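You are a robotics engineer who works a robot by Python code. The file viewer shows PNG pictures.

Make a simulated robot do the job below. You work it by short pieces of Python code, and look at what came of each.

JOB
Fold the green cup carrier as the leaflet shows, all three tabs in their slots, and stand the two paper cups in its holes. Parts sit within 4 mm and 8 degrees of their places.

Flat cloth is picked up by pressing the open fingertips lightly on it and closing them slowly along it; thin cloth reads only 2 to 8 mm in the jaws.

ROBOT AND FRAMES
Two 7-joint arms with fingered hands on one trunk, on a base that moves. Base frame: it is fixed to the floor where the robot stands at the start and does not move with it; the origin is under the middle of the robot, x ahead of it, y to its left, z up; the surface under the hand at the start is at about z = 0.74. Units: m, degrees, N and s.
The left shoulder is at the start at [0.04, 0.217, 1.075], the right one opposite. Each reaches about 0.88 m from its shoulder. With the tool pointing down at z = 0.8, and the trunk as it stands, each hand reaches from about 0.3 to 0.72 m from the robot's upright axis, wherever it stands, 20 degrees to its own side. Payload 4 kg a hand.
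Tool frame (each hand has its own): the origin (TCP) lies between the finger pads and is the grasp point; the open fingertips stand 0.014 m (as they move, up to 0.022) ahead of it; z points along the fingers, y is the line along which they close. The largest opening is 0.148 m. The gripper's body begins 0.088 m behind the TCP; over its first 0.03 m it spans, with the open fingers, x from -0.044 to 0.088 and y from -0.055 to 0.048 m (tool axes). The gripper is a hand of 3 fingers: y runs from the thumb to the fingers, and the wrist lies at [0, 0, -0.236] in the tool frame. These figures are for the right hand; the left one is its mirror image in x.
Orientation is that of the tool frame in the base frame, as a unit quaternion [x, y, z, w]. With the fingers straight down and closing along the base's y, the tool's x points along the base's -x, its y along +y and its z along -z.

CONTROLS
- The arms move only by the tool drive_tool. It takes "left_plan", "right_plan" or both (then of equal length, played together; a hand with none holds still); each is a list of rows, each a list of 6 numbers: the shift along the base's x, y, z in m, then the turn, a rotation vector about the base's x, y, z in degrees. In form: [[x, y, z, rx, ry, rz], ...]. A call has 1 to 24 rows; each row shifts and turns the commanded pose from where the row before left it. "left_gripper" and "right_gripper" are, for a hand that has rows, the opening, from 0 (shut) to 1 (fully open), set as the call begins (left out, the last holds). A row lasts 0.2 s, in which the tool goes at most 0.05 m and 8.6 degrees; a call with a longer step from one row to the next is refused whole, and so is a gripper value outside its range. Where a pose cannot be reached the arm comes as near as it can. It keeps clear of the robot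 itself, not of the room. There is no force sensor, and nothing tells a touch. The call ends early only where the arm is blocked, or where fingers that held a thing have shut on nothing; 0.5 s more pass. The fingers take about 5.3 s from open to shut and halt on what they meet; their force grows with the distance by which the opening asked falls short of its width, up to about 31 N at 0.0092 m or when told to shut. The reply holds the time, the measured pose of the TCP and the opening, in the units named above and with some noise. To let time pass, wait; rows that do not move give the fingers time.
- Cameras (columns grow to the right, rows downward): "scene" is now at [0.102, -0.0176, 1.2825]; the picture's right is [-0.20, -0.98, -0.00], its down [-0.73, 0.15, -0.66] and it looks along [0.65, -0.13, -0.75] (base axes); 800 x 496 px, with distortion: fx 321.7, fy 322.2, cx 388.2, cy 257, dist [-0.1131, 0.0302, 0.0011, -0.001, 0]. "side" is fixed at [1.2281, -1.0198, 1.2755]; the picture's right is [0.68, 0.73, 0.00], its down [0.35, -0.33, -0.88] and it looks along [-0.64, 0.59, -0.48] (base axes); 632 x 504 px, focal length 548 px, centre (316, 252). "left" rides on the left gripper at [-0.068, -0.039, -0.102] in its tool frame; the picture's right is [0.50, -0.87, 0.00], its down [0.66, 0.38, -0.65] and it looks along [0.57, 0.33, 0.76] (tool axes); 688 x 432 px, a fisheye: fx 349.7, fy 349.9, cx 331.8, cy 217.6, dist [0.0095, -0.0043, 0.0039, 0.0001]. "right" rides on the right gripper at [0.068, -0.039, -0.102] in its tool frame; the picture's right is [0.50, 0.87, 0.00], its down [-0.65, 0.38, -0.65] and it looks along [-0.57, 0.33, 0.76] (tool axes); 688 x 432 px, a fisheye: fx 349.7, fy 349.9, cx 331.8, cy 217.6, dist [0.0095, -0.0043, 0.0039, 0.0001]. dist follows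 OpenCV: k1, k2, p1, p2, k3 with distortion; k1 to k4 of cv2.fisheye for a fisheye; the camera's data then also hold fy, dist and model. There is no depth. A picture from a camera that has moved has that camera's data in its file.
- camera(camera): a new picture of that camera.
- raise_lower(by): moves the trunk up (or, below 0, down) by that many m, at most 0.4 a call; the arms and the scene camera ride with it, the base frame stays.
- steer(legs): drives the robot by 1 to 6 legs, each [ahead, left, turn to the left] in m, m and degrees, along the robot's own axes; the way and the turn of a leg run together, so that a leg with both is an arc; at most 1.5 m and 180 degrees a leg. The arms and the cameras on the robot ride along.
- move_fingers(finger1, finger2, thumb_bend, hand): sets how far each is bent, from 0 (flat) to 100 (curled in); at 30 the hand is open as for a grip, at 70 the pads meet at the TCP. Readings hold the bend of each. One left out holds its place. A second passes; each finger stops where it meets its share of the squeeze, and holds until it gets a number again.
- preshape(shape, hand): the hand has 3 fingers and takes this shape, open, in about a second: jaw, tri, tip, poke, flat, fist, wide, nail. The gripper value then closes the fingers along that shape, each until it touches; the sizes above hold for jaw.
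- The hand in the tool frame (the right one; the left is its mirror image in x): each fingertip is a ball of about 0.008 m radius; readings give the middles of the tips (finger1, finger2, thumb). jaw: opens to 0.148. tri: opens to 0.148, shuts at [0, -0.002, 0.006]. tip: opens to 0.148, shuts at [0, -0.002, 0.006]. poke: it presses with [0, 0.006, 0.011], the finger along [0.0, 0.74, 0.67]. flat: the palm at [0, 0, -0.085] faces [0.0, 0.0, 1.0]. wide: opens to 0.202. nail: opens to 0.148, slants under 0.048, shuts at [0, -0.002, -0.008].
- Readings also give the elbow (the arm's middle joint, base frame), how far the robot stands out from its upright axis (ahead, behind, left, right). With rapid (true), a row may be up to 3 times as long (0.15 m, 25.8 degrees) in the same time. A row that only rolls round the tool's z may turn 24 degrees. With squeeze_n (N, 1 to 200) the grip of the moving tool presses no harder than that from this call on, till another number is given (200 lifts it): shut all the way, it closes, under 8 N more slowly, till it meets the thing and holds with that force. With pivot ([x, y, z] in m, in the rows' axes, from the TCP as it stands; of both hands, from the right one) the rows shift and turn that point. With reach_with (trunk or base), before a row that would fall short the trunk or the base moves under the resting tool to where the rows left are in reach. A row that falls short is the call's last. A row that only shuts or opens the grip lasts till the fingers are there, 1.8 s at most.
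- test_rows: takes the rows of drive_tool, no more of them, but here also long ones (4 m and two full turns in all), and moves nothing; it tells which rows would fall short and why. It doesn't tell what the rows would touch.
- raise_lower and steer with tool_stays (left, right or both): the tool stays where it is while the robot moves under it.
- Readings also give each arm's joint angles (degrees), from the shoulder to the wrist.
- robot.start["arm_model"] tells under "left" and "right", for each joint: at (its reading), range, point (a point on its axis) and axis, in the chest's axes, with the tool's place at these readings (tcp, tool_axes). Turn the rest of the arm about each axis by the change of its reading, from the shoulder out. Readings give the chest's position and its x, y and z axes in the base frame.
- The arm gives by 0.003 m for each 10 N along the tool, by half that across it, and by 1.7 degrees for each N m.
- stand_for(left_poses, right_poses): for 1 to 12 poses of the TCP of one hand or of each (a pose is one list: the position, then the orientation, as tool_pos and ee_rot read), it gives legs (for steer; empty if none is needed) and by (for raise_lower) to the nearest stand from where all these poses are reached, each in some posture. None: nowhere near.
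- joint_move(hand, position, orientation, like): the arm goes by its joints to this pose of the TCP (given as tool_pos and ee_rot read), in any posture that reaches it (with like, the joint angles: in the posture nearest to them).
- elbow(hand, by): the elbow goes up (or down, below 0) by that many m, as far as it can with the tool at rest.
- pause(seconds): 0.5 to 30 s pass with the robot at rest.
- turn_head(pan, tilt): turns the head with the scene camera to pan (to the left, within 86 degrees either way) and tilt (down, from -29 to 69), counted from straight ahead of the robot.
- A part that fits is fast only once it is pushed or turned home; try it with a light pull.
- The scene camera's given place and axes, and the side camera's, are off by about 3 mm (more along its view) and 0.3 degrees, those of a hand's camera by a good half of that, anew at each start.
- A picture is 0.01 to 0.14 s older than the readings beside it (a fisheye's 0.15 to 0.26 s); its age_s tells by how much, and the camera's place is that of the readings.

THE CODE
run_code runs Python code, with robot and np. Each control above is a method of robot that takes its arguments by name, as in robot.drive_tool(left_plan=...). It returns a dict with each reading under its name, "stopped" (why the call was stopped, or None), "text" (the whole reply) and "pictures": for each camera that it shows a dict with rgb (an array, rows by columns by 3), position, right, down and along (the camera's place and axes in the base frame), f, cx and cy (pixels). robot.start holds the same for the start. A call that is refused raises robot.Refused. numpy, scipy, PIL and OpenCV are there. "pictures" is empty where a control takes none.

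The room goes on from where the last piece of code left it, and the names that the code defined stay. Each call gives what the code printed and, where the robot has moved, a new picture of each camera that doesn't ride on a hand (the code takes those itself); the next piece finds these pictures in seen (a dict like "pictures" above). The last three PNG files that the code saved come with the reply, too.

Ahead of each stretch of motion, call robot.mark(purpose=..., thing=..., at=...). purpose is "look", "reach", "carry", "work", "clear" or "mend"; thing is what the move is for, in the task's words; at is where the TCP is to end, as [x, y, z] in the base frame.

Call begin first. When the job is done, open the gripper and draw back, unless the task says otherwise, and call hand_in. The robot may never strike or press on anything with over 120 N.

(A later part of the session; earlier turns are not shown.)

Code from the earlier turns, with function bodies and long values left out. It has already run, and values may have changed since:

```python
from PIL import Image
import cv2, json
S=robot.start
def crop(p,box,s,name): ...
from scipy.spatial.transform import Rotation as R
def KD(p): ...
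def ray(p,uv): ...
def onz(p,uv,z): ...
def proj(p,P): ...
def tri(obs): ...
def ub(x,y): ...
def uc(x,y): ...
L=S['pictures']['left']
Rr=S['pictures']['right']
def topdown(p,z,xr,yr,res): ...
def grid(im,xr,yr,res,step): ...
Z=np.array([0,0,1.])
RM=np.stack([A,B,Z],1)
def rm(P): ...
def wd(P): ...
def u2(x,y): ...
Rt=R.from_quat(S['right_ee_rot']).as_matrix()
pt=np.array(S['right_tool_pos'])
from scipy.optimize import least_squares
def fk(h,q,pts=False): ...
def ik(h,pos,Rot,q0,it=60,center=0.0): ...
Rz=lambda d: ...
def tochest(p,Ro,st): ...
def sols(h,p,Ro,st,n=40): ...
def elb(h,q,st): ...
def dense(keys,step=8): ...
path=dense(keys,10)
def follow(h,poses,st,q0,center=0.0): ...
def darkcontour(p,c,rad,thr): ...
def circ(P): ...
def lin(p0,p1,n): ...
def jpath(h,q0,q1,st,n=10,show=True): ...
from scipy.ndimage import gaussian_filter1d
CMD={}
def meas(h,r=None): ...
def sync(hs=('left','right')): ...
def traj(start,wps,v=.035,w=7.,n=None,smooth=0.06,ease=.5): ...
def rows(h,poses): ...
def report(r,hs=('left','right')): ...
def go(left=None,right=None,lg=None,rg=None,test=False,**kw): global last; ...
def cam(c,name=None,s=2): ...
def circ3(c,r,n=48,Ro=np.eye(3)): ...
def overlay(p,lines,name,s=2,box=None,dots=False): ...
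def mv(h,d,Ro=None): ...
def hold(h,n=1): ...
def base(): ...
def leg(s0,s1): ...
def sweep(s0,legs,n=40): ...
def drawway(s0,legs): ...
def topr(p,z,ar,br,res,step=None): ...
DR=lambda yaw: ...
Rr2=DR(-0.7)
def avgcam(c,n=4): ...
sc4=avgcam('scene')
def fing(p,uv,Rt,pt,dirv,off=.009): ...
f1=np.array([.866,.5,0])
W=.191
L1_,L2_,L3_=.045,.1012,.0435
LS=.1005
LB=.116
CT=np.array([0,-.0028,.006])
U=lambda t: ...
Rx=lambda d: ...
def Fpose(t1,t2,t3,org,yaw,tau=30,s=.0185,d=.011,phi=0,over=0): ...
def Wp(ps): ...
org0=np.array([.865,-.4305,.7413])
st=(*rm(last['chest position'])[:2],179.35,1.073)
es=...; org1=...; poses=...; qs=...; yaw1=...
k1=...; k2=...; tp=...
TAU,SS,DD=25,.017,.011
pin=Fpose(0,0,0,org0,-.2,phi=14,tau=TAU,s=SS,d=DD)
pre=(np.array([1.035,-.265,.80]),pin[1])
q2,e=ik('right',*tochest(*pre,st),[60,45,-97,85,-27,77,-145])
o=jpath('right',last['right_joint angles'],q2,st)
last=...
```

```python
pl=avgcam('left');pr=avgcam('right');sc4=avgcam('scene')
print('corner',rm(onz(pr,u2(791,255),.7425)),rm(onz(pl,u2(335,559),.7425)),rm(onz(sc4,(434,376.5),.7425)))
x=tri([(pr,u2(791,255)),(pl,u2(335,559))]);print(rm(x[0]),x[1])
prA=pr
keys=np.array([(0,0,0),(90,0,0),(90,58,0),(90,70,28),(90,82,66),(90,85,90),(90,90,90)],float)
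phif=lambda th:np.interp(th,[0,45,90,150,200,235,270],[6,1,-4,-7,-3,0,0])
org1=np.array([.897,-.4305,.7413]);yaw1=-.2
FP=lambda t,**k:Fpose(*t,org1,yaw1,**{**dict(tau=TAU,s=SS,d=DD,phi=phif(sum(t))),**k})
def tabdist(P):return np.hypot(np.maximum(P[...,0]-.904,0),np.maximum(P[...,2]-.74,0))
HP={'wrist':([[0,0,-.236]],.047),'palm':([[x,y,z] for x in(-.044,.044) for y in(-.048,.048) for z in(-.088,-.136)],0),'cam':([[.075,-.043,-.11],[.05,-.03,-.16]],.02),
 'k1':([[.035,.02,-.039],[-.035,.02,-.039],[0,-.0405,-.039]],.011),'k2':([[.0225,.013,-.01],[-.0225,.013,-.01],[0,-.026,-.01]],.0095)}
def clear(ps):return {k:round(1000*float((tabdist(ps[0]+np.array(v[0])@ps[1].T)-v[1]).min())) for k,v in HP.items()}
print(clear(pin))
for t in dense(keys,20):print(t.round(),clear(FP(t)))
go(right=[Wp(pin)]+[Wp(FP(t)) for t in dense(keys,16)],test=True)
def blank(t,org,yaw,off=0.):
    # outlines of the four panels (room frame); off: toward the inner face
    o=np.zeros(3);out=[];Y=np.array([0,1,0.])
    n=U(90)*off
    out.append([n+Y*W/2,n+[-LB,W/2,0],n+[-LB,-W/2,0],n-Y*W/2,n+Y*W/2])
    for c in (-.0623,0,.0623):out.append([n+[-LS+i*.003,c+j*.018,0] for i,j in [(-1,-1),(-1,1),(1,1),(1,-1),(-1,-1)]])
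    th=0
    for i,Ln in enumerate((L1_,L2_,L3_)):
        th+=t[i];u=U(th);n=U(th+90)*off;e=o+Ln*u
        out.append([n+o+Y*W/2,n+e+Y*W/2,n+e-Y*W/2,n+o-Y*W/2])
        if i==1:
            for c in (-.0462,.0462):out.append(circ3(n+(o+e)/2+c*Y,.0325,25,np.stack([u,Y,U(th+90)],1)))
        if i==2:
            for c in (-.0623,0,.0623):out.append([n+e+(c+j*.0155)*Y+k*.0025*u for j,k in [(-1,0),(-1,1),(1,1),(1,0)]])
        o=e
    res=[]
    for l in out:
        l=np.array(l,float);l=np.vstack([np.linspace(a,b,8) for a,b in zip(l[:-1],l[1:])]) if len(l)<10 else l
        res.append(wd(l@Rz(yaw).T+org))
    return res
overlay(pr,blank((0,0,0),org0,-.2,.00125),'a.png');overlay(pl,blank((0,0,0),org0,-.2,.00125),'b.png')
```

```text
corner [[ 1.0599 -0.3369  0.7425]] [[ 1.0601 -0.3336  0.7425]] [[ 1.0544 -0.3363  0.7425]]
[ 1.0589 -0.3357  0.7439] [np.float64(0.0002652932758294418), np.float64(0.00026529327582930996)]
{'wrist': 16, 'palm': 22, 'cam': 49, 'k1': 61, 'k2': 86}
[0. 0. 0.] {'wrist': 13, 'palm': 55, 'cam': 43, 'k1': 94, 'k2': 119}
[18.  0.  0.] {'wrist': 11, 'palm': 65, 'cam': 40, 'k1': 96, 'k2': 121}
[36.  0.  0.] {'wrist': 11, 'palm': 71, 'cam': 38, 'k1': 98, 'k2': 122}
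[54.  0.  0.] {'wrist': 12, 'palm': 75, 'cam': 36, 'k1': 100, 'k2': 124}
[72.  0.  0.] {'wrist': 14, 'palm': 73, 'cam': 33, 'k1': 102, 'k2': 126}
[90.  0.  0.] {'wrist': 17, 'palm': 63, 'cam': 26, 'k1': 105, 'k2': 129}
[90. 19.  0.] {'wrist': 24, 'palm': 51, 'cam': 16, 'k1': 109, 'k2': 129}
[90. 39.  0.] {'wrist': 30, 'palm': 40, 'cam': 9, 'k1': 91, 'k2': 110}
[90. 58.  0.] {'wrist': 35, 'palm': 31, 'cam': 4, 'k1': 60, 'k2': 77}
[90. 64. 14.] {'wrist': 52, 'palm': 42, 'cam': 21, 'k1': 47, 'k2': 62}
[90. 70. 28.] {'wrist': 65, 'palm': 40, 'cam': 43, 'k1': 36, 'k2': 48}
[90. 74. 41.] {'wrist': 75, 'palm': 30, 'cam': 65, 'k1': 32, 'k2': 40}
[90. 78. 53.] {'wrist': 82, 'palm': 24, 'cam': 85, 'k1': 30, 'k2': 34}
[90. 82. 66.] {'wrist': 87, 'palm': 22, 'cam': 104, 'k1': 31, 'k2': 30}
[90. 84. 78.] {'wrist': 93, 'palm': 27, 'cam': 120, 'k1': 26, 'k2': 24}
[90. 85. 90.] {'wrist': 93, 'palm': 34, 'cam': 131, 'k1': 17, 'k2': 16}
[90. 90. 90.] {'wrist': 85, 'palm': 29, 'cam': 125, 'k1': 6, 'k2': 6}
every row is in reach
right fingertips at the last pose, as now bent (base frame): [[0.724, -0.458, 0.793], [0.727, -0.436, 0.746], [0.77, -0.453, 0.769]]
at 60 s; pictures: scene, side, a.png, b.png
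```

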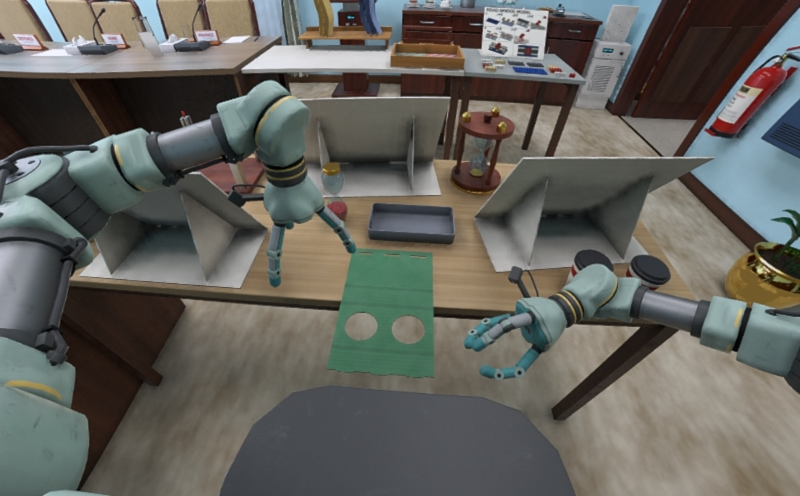

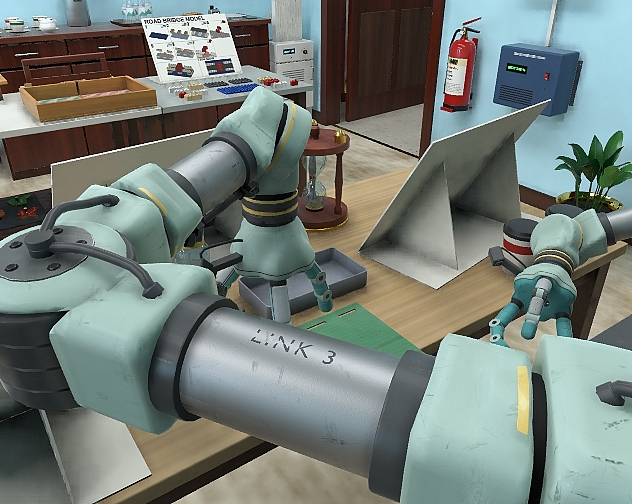

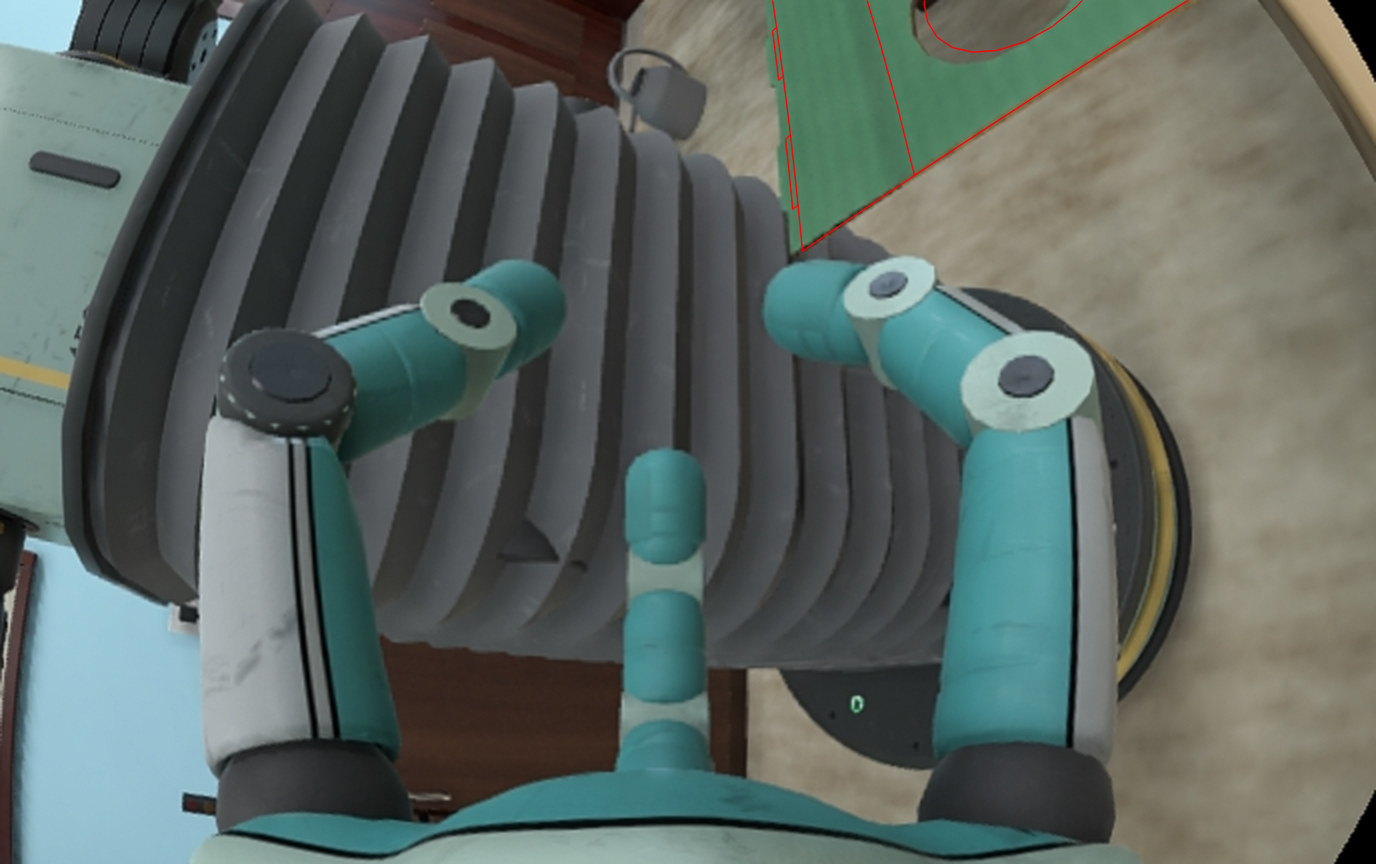

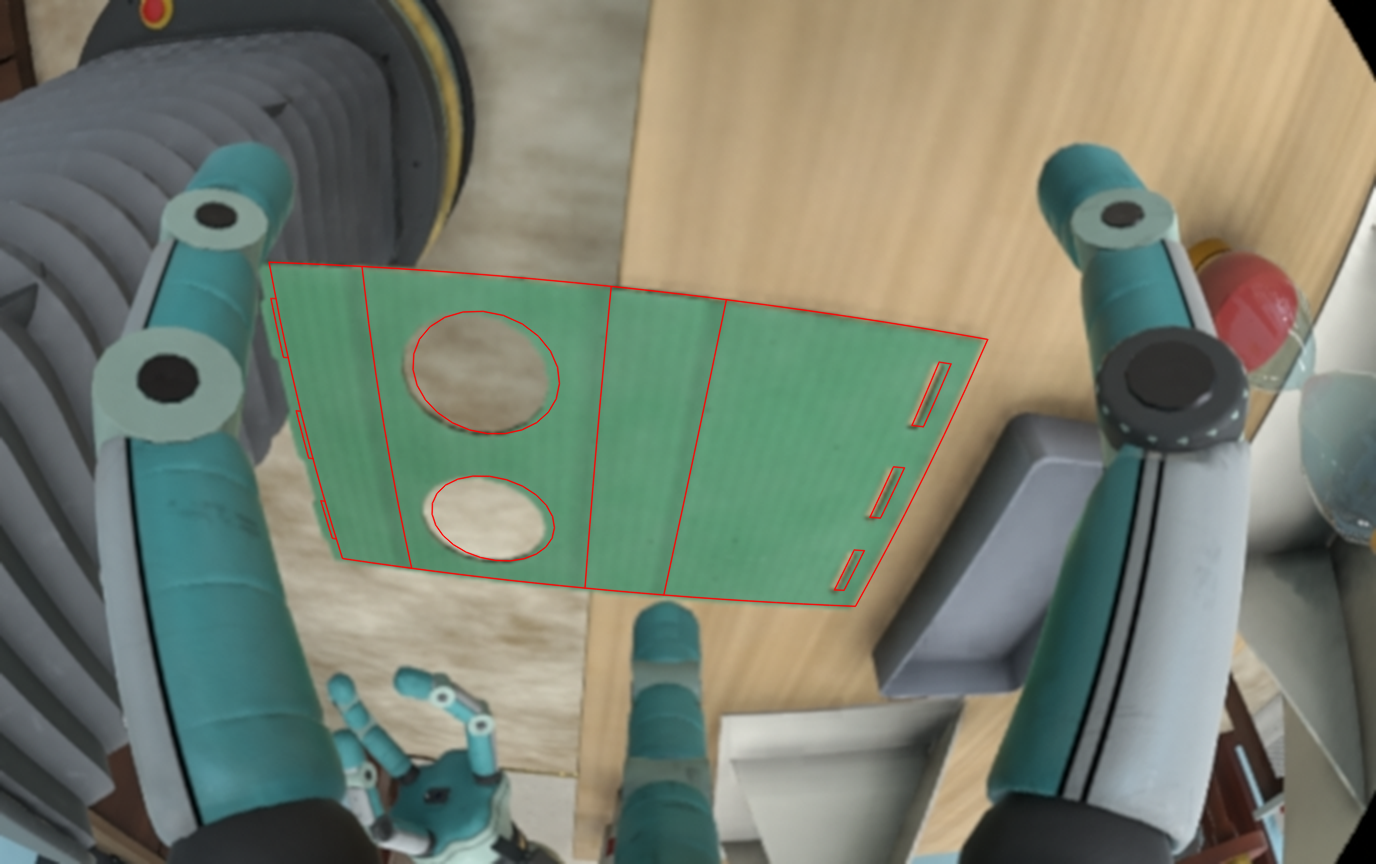

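```python
org0=np.array([.868,-.431,.7418]);org1=np.array([.900,-.431,.7418]);yaw1=-.2
pin=Fpose(0,0,0,org0,yaw1,phi=14,tau=TAU,s=SS,d=DD)
robot.mark(purpose='reach',thing='tab flap and base of the cup carrier',at=wd(pin[0]).tolist())
last=robot.preshape(shape='wide',hand='left');print(last['left_fingertips'],last['left_bend'])
tip2=np.array(last['left_fingertips'][1])
HR=R.from_rotvec([-3,0,0],degrees=True).as_matrix()@Rz(127)@np.diag([1,-1,-1.])
print([HR@np.array(t) for t in last['left_fingertips']])
press=np.array([.858,-.431-W/2+.012,.7432+.008])
Hp=lambda dz:Wp((press+[0,0,dz]-HR@tip2,HR))
go(left=[Hp(.05),Hp(0)],test=True)
off=rm(meas('right')[0]-CMD['right'][0])
tgt=pin[0]-off
ps=traj(CMD['right'],[Wp((tgt+[0,.04,.002],pin[1])),Wp((tgt+[0,.015,-.001],pin[1])),Wp((tgt,pin[1]))],v=.018,smooth=.04)
r=go(left=traj(CMD['left'],[Hp(.045)],n=len(ps)),right=ps)
pl=avgcam('left');pr=avgcam('right')
overlay(pr,blank((0,0,0),org0,yaw1,.00125),'a.png');overlay(pl,blank((0,0,0),org0,yaw1,.00125),'b.png')
print(pin[0])
```

```text
[[-0.095, 0.0539, -0.0108], [0.0955, 0.0557, -0.0116], [-0.0003, -0.1078, -0.0129]] [5.0, 5.0, 0.0]
[array([ 0.1002, -0.0428,  0.0131]), array([-0.013 ,  0.1102,  0.0058]), array([-0.0859, -0.0644,  0.0163])]
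every row is in reach
left fingertips at the last pose, as now bent (base frame): [[0.874, -0.791, 0.758], [0.781, -0.625, 0.75], [0.685, -0.788, 0.761]]
t 64.1 stopped: None
left room [ 0.8697 -0.6242  0.7896] err mm [-1.3  0.5 -0.8] deg [ 0.2 -0.1  0. ] w 0.2009 [4.0, 4.0, 0.0] q [83.1, 40.9, -87.7, 95.2, -132.8, 110.2, 56.2]
right room [ 1.0288 -0.3415  0.7428] err mm [-0.7 -0.5  1.7] deg [-0.2 -0.  -0. ] w 0.0444 [58.0, 58.0, 58.0] q [63.2, 41.5, -99.9, 89.3, -40.2, 67.6, -132.1]
[ 1.0288 -0.3412  0.7405]
at 64 s; pictures: scene, side, a.png, b.png
```

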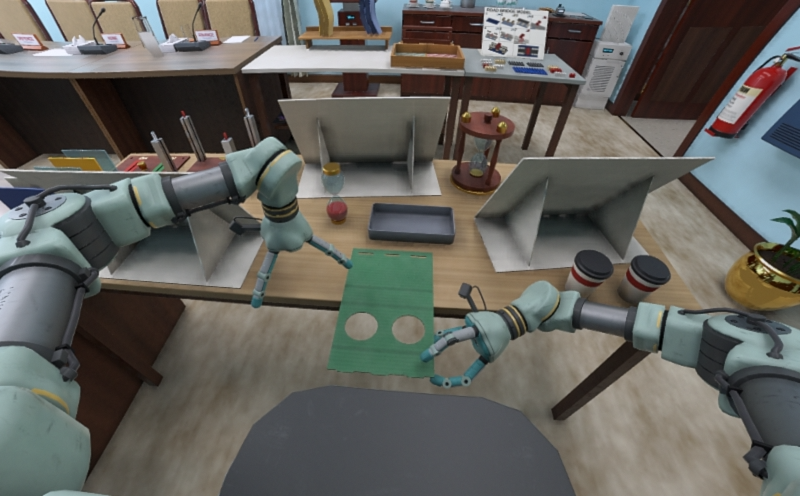

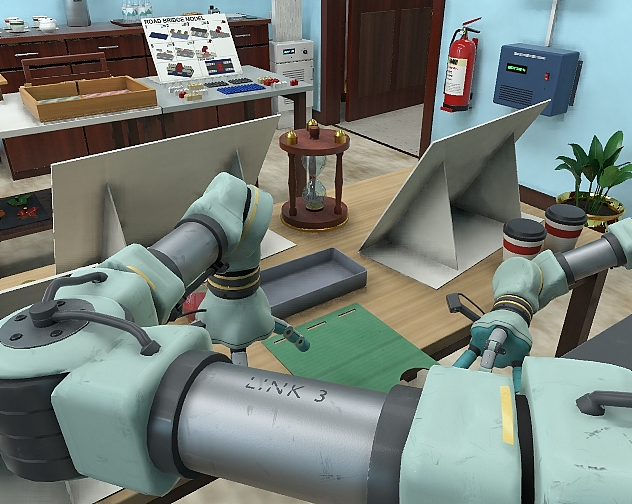

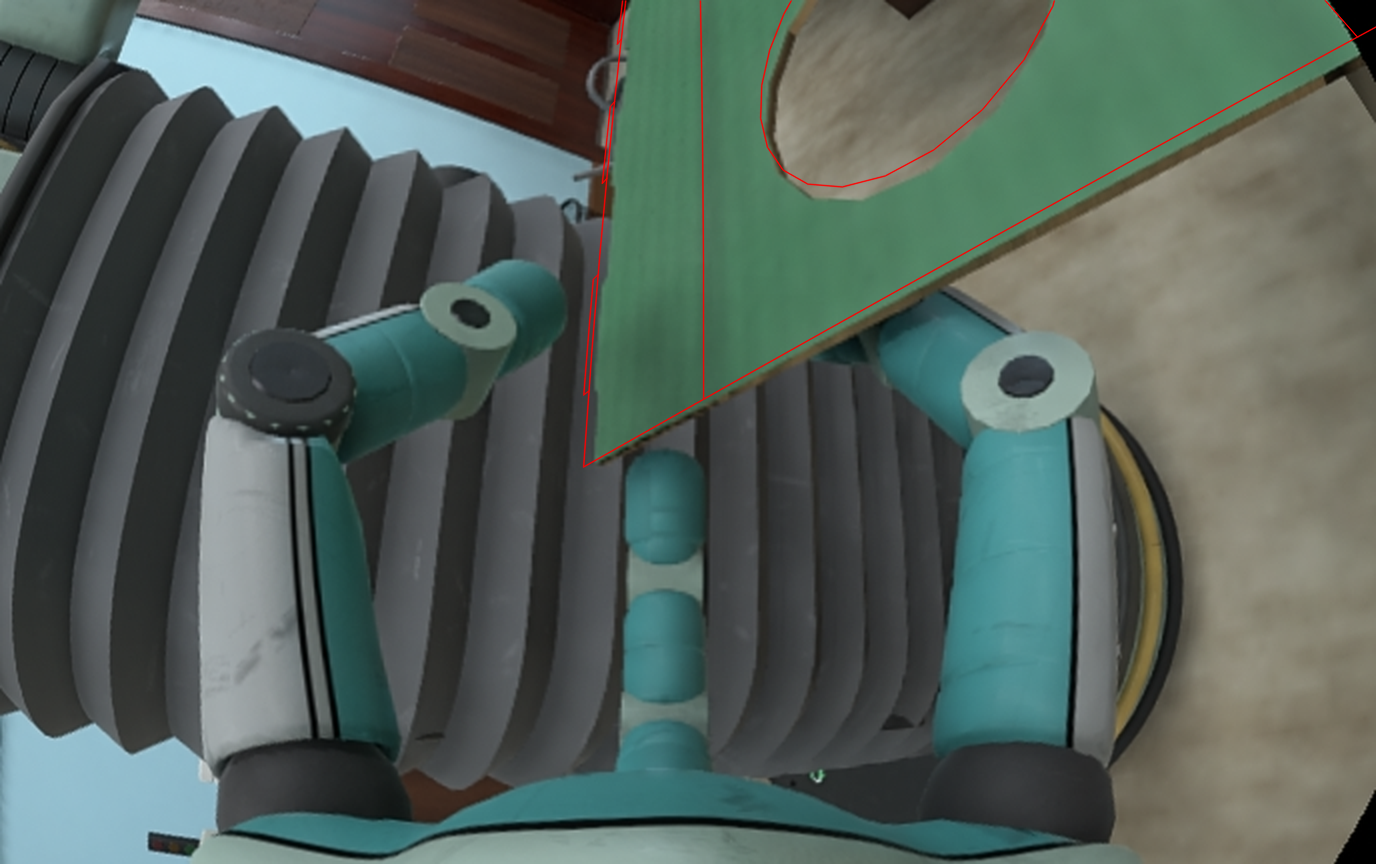

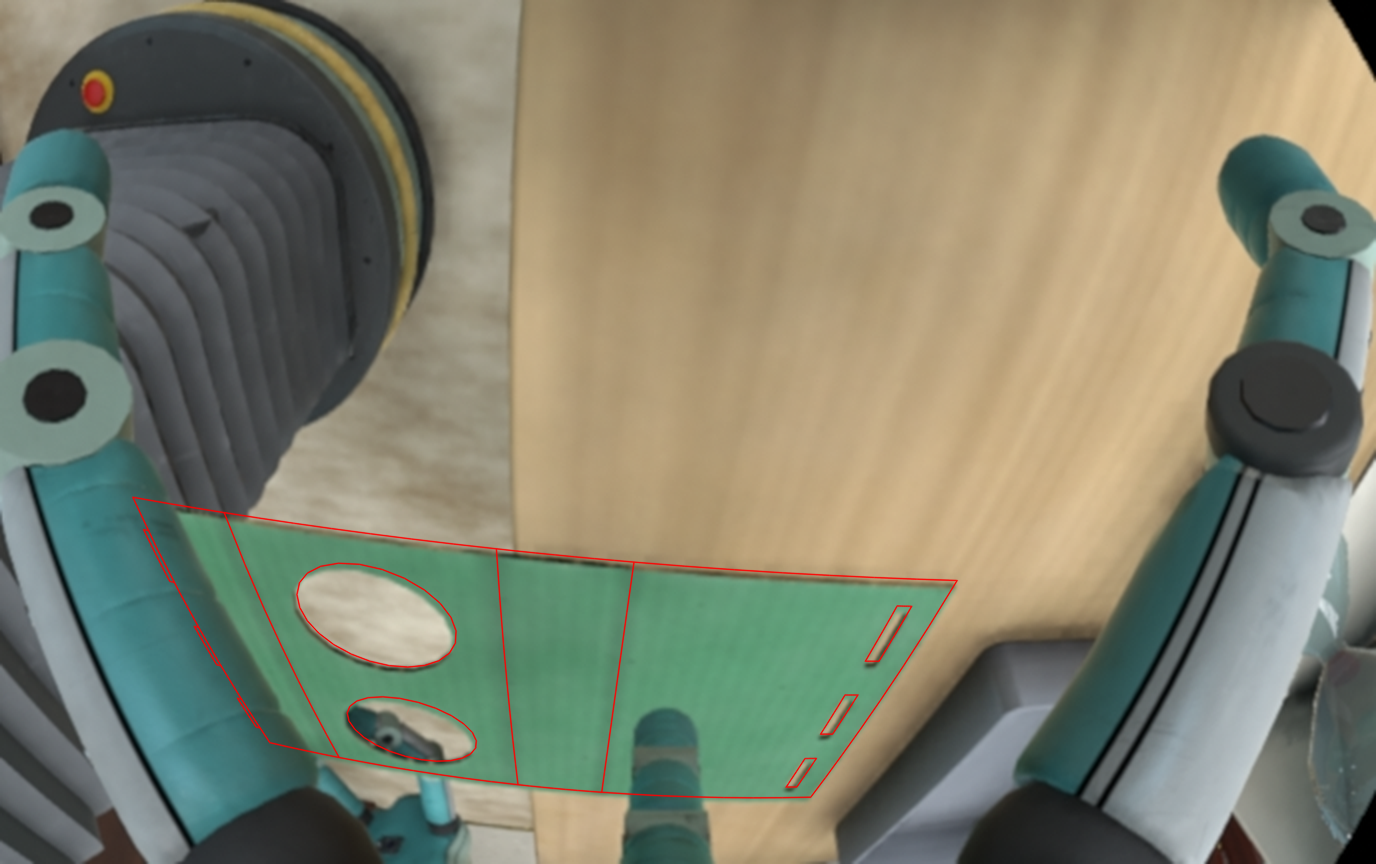

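```python
def tipedges(p,h,r):
    pt,Rt=meas(h,r);out=[]
    g=cv2.GaussianBlur(p['rgb'].astype(np.float32),(0,0),.6)
    for t in r[h+'_fingertips']:
        t=np.array(t);rho=np.hypot(*t[:2]);a3=np.radians(np.interp(rho,[.011,.04,.057,.082,.11],[-45,-34,-21,17,40]))
        dv=np.r_[t[:2]/rho*np.sin(a3),np.cos(a3)];X=pt+Rt@t;v=X-p['position'];D=np.linalg.norm(v);v/=D
        e1=Rt@dv;e1-=v*(e1@v);e1/=np.linalg.norm(e1);e2=np.cross(v,e1)
        for a in np.radians(np.arange(-70,71,10)):
            rr=np.arange(.0045,.0115,.00005);uv=proj(p,X+rr[:,None]*(np.cos(a)*e1+np.sin(a)*e2)).astype(np.float32)
            if uv.min()<2 or uv[:,0].max()>685:continue
            c=cv2.remap(g,uv[None,:,0],uv[None,:,1],cv2.INTER_LINEAR)[0];m=np.linalg.norm(gaussian_filter1d(c,6,axis=0,order=1),axis=1);i=m.argmax()
            out.append(np.r_[t-Rt.T@(p['position']-pt),ray(p,uv[i])[0]@Rt])
    return out
CAL={}
for h,data in [('right',[(Rr,S),(pr,last)]),('left',[(L,S),(pl,last)])]:
    E=np.array(sum([tipedges(p,h,r) for p,r in data],[]))
    f=lambda x:np.r_[np.linalg.norm(np.cross(E[:,:3]-x[:3],E[:,3:]),axis=1)-x[3],(x[3]-.008)*2]
    s=least_squares(f,[0,0,0,.008],loss='soft_l1',f_scale=.0004);print(h,s.x*1000,np.median(abs(s.fun))*1000);CAL[h]=s.x[:3]
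def fix(p,h):
    p=dict(p);p['position']=p['position']+meas(h)[1]@CAL[h];return p
prc=fix(pr,'right');plc=fix(pl,'left')
overlay(prc,blank((0,0,0),org0,yaw1,.00125),'a.png');overlay(plc,blank((0,0,0),org0,yaw1,.00125),'b.png')
x=tri([(prc,u2(594,461)),(fix(prA,'right'),u2(791,255))]);print(rm(x[0]),x[1])
for z in (.741,.742,.743):print(rm(onz(prc,[u2(594,461),u2(1000,251),u2(1320,76)],z)))
```

```text
right [ 0.7166 -0.4471 -0.7938  9.4571] 0.5875911565738912
left [3.0305 1.4494 2.9552 7.4792] 0.3868005968231808
[ 1.0627 -0.3401  0.7389] [np.float64(0.0006056423297500297), np.float64(0.0006056423297499582)]
[[ 1.0575 -0.3378  0.741 ]
 [ 0.959  -0.3353  0.741 ]
 [ 0.9176 -0.3354  0.741 ]]
[[ 1.0554 -0.337   0.742 ]
 [ 0.9585 -0.3346  0.742 ]
 [ 0.9178 -0.3347  0.742 ]]
[[ 1.0534 -0.3362  0.743 ]
 [ 0.9581 -0.3338  0.743 ]
 [ 0.9179 -0.334   0.743 ]]
at 64 s; pictures: a.png, b.png
```

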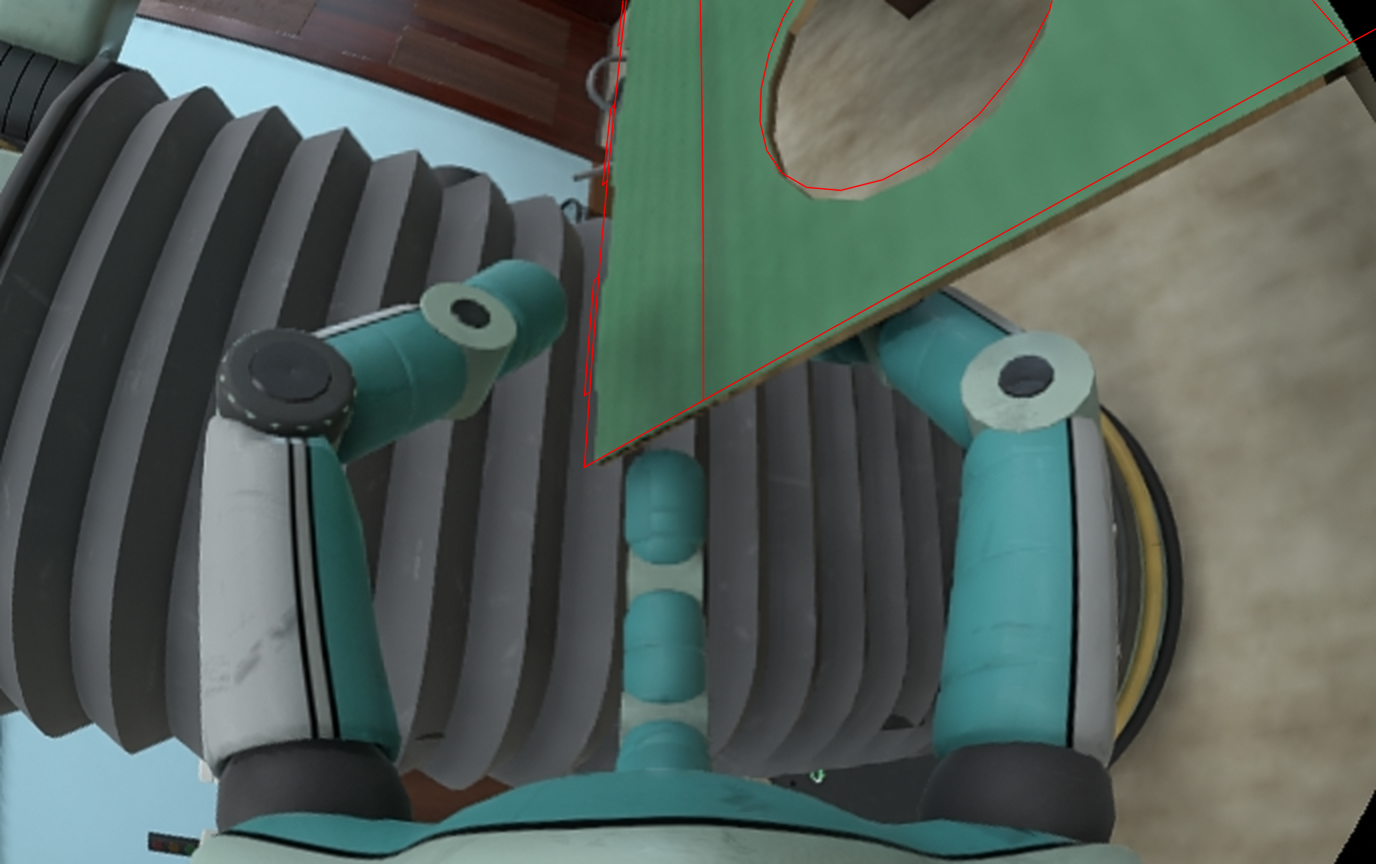

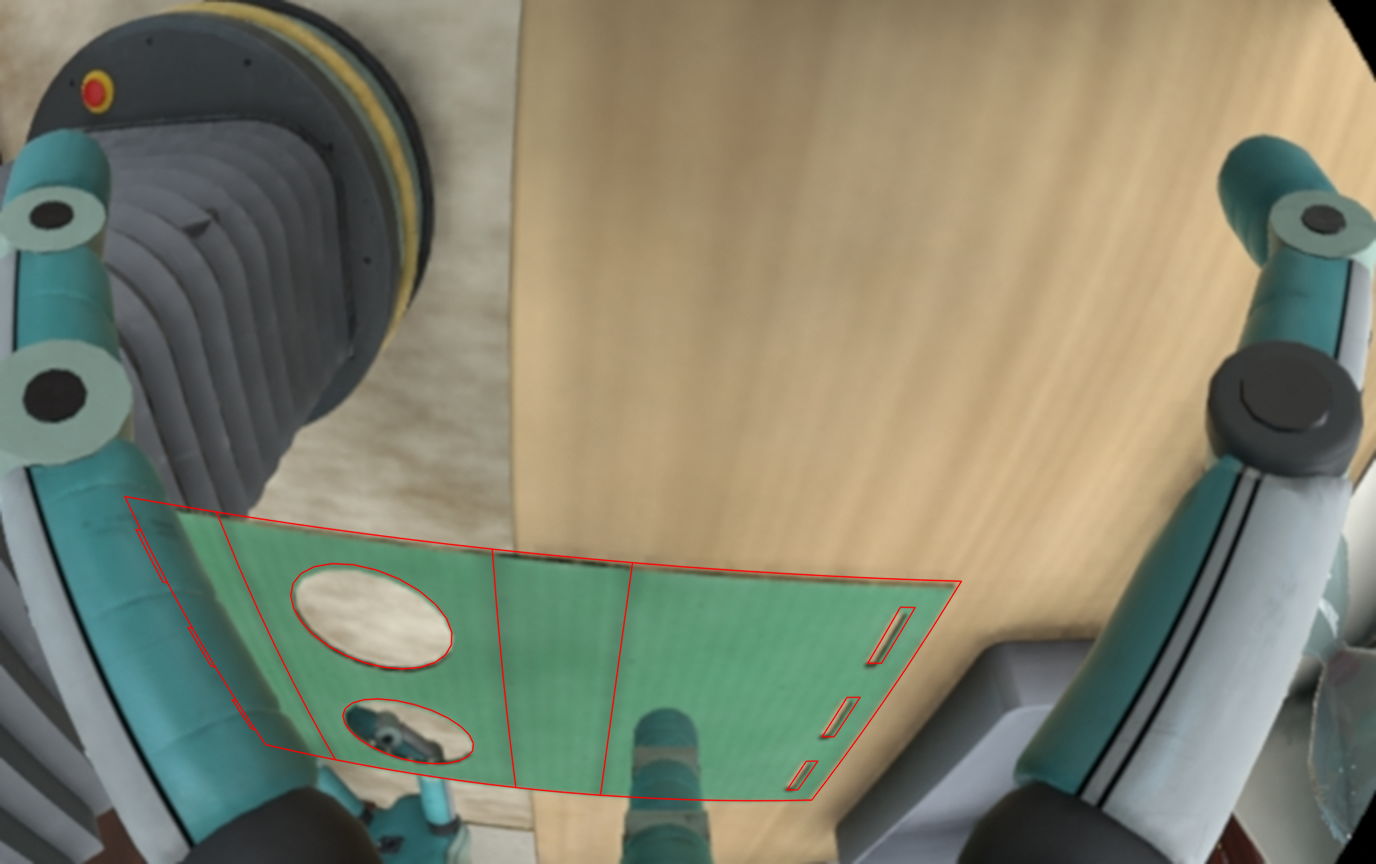

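```python
r=go(right=traj(CMD['right'],[mv('right',wd([0,-.0015,-.003]))],n=2),rg=.2)
r=go(right=hold('right'),rg=0,squeeze_n=16);print(r['right_fingertips'])
pl=avgcam('left',2);pr=avgcam('right',2)
overlay(pr,blank((0,0,0),org0,yaw1,.00125),'a.png');overlay(pl,blank((0,0,0),org0,yaw1,.00125),'b.png')
```

```text
t 65.0 stopped: None
right room [ 1.0283 -0.3432  0.7403] err mm [-1.3 -0.7  2.2] deg [-0.2  0.1 -0.1] w 0.0311 [63.0, 63.0, 62.0] q [62.9, 41.1, -99.8, 88.5, -40.3, 67.9, -132.5]
t 66.6 stopped: None
right room [ 1.0283 -0.3432  0.7404] err mm [-1.3 -0.7  2.3] deg [-0.2  0.   0. ] w 0.001 [70.0, 70.0, 70.0] q [62.9, 41.1, -99.8, 88.5, -40.3, 67.9, -132.5]
[[0.0059, 0.0047, 0.0051], [-0.0049, 0.0054, 0.0043], [0.0002, -0.0078, 0.0051]]
at 67 s; pictures: scene, side, a.png, b.png
```

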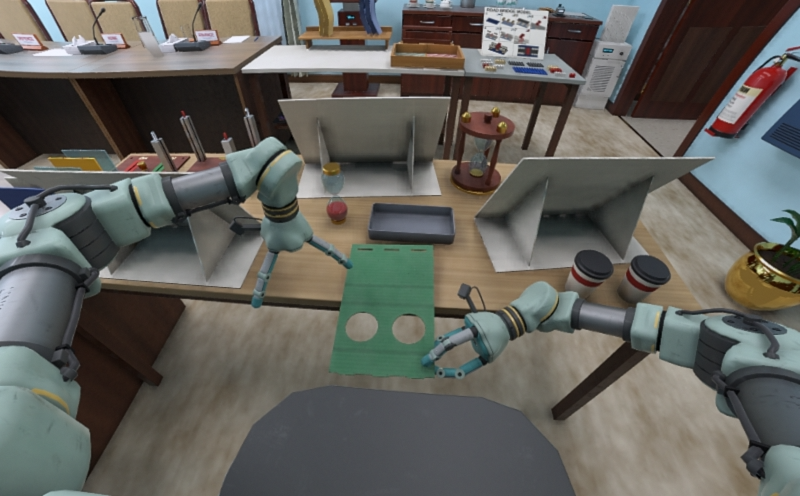

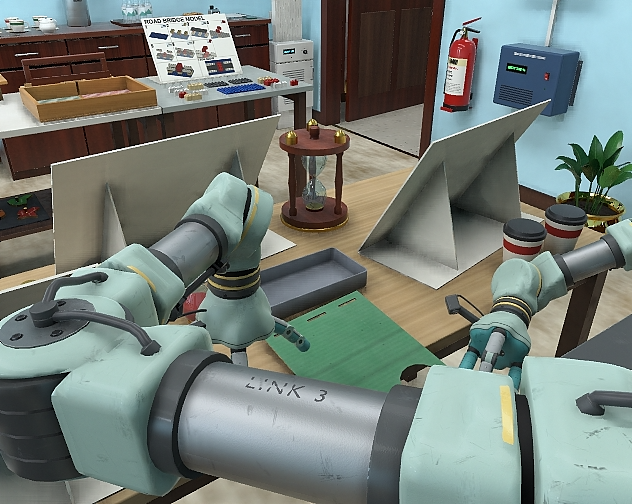

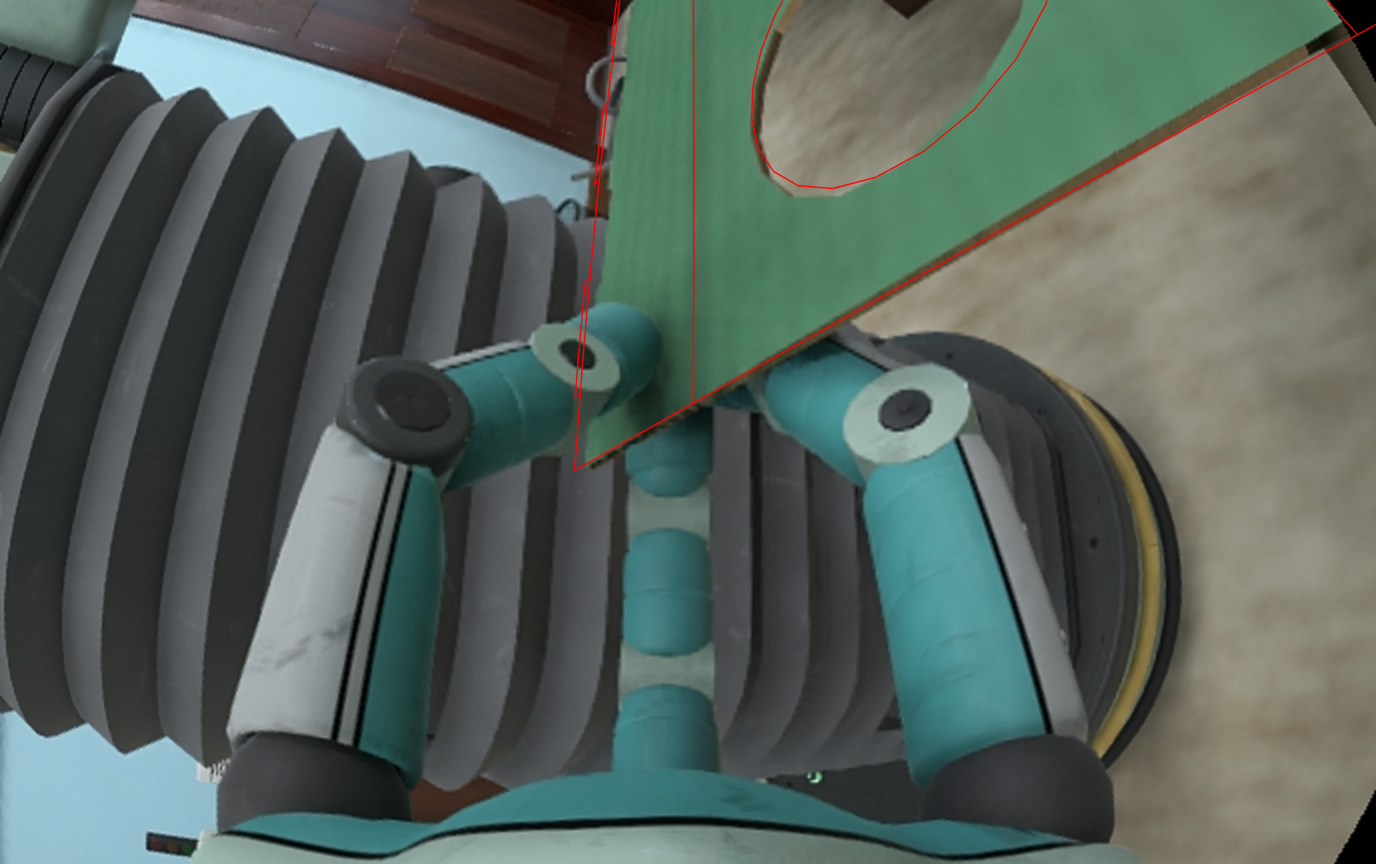

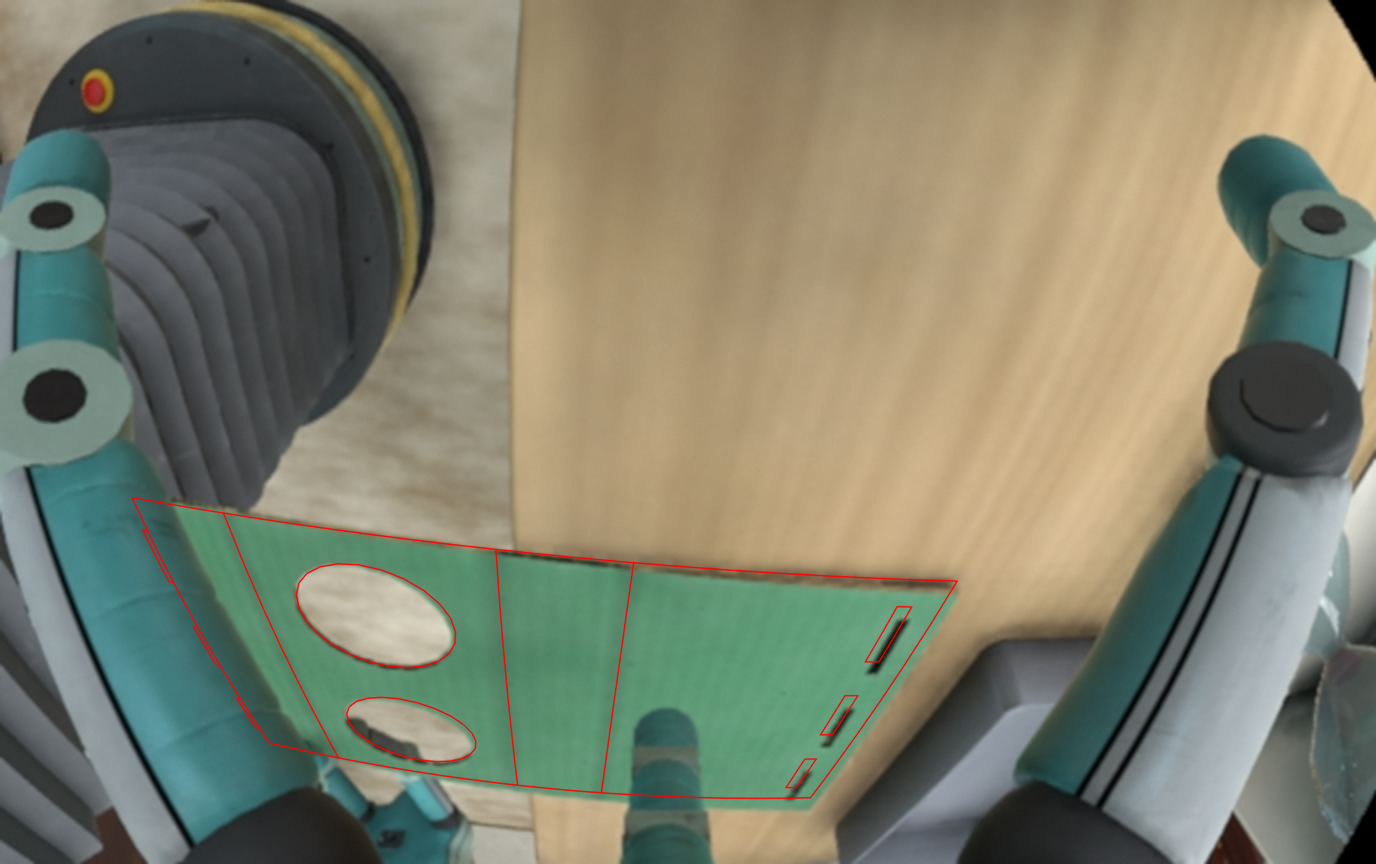

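```python
CT=np.array([0,-.0014,.005])
off=rm(meas('right')[0]-CMD['right'][0])
org1=np.array([.900,-.4324,.7415])
phif=lambda th:np.interp(th,[0,45,90,140,200,235,270],[3,0,-4,-9,-3,0,0])
def FC(t,dp=(0,0,0),**k):
    p,Ro=FP(t,**k);return Wp((p-off+dp,Ro))
print(clear(FP((0,0,0))))
robot.mark(purpose='work',thing='pull the cup carrier blank toward the table edge',at=FC((0,0,0))[0].tolist())
ps=traj(CMD['right'],[FC((0,0,0))],n=7,ease=1)
r=go(left=traj(CMD['left'],[Hp(.01)],n=7,ease=1),right=ps)
pl=avgcam('left',2);pr=avgcam('right',2)
overlay(pr,blank((0,0,0),org1,yaw1,.00125),'a.png',1.5);overlay(pl,blank((0,0,0),org1,yaw1,.00125),'b.png')
sc5=avgcam('scene',2);sd5=avgcam('side',2)
Image.fromarray(np.hstack([topr(q,.7425,(.75,1.11),(-.56,-.30),.0005,.05) for q in (sd5,sc5,pl)])).save('c.png')
```

```text
{'wrist': 13, 'palm': 59, 'cam': 40, 'k1': 98, 'k2': 123}
t 68.4 stopped: None
left room [ 0.8694 -0.6254  0.7543] err mm [-1.5 -0.7 -1.1] deg [ 0.2 -0.1  0. ] w 0.2009 [4.0, 4.0, 0.0] q [79.2, 40.5, -87.8, 94.1, -134.3, 106.7, 57.7]
right room [ 1.0625 -0.3437  0.7393] err mm [-0.1 -0.5  1.2] deg [ 0.3  0.  -0.1] w 0.0007 [71.0, 71.0, 70.0] q [54.6, 41.7, -96.1, 88.2, -36.4, 73.3, -141.6]
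at 68 s; pictures: scene, side, a.png, b.png, c.png
```

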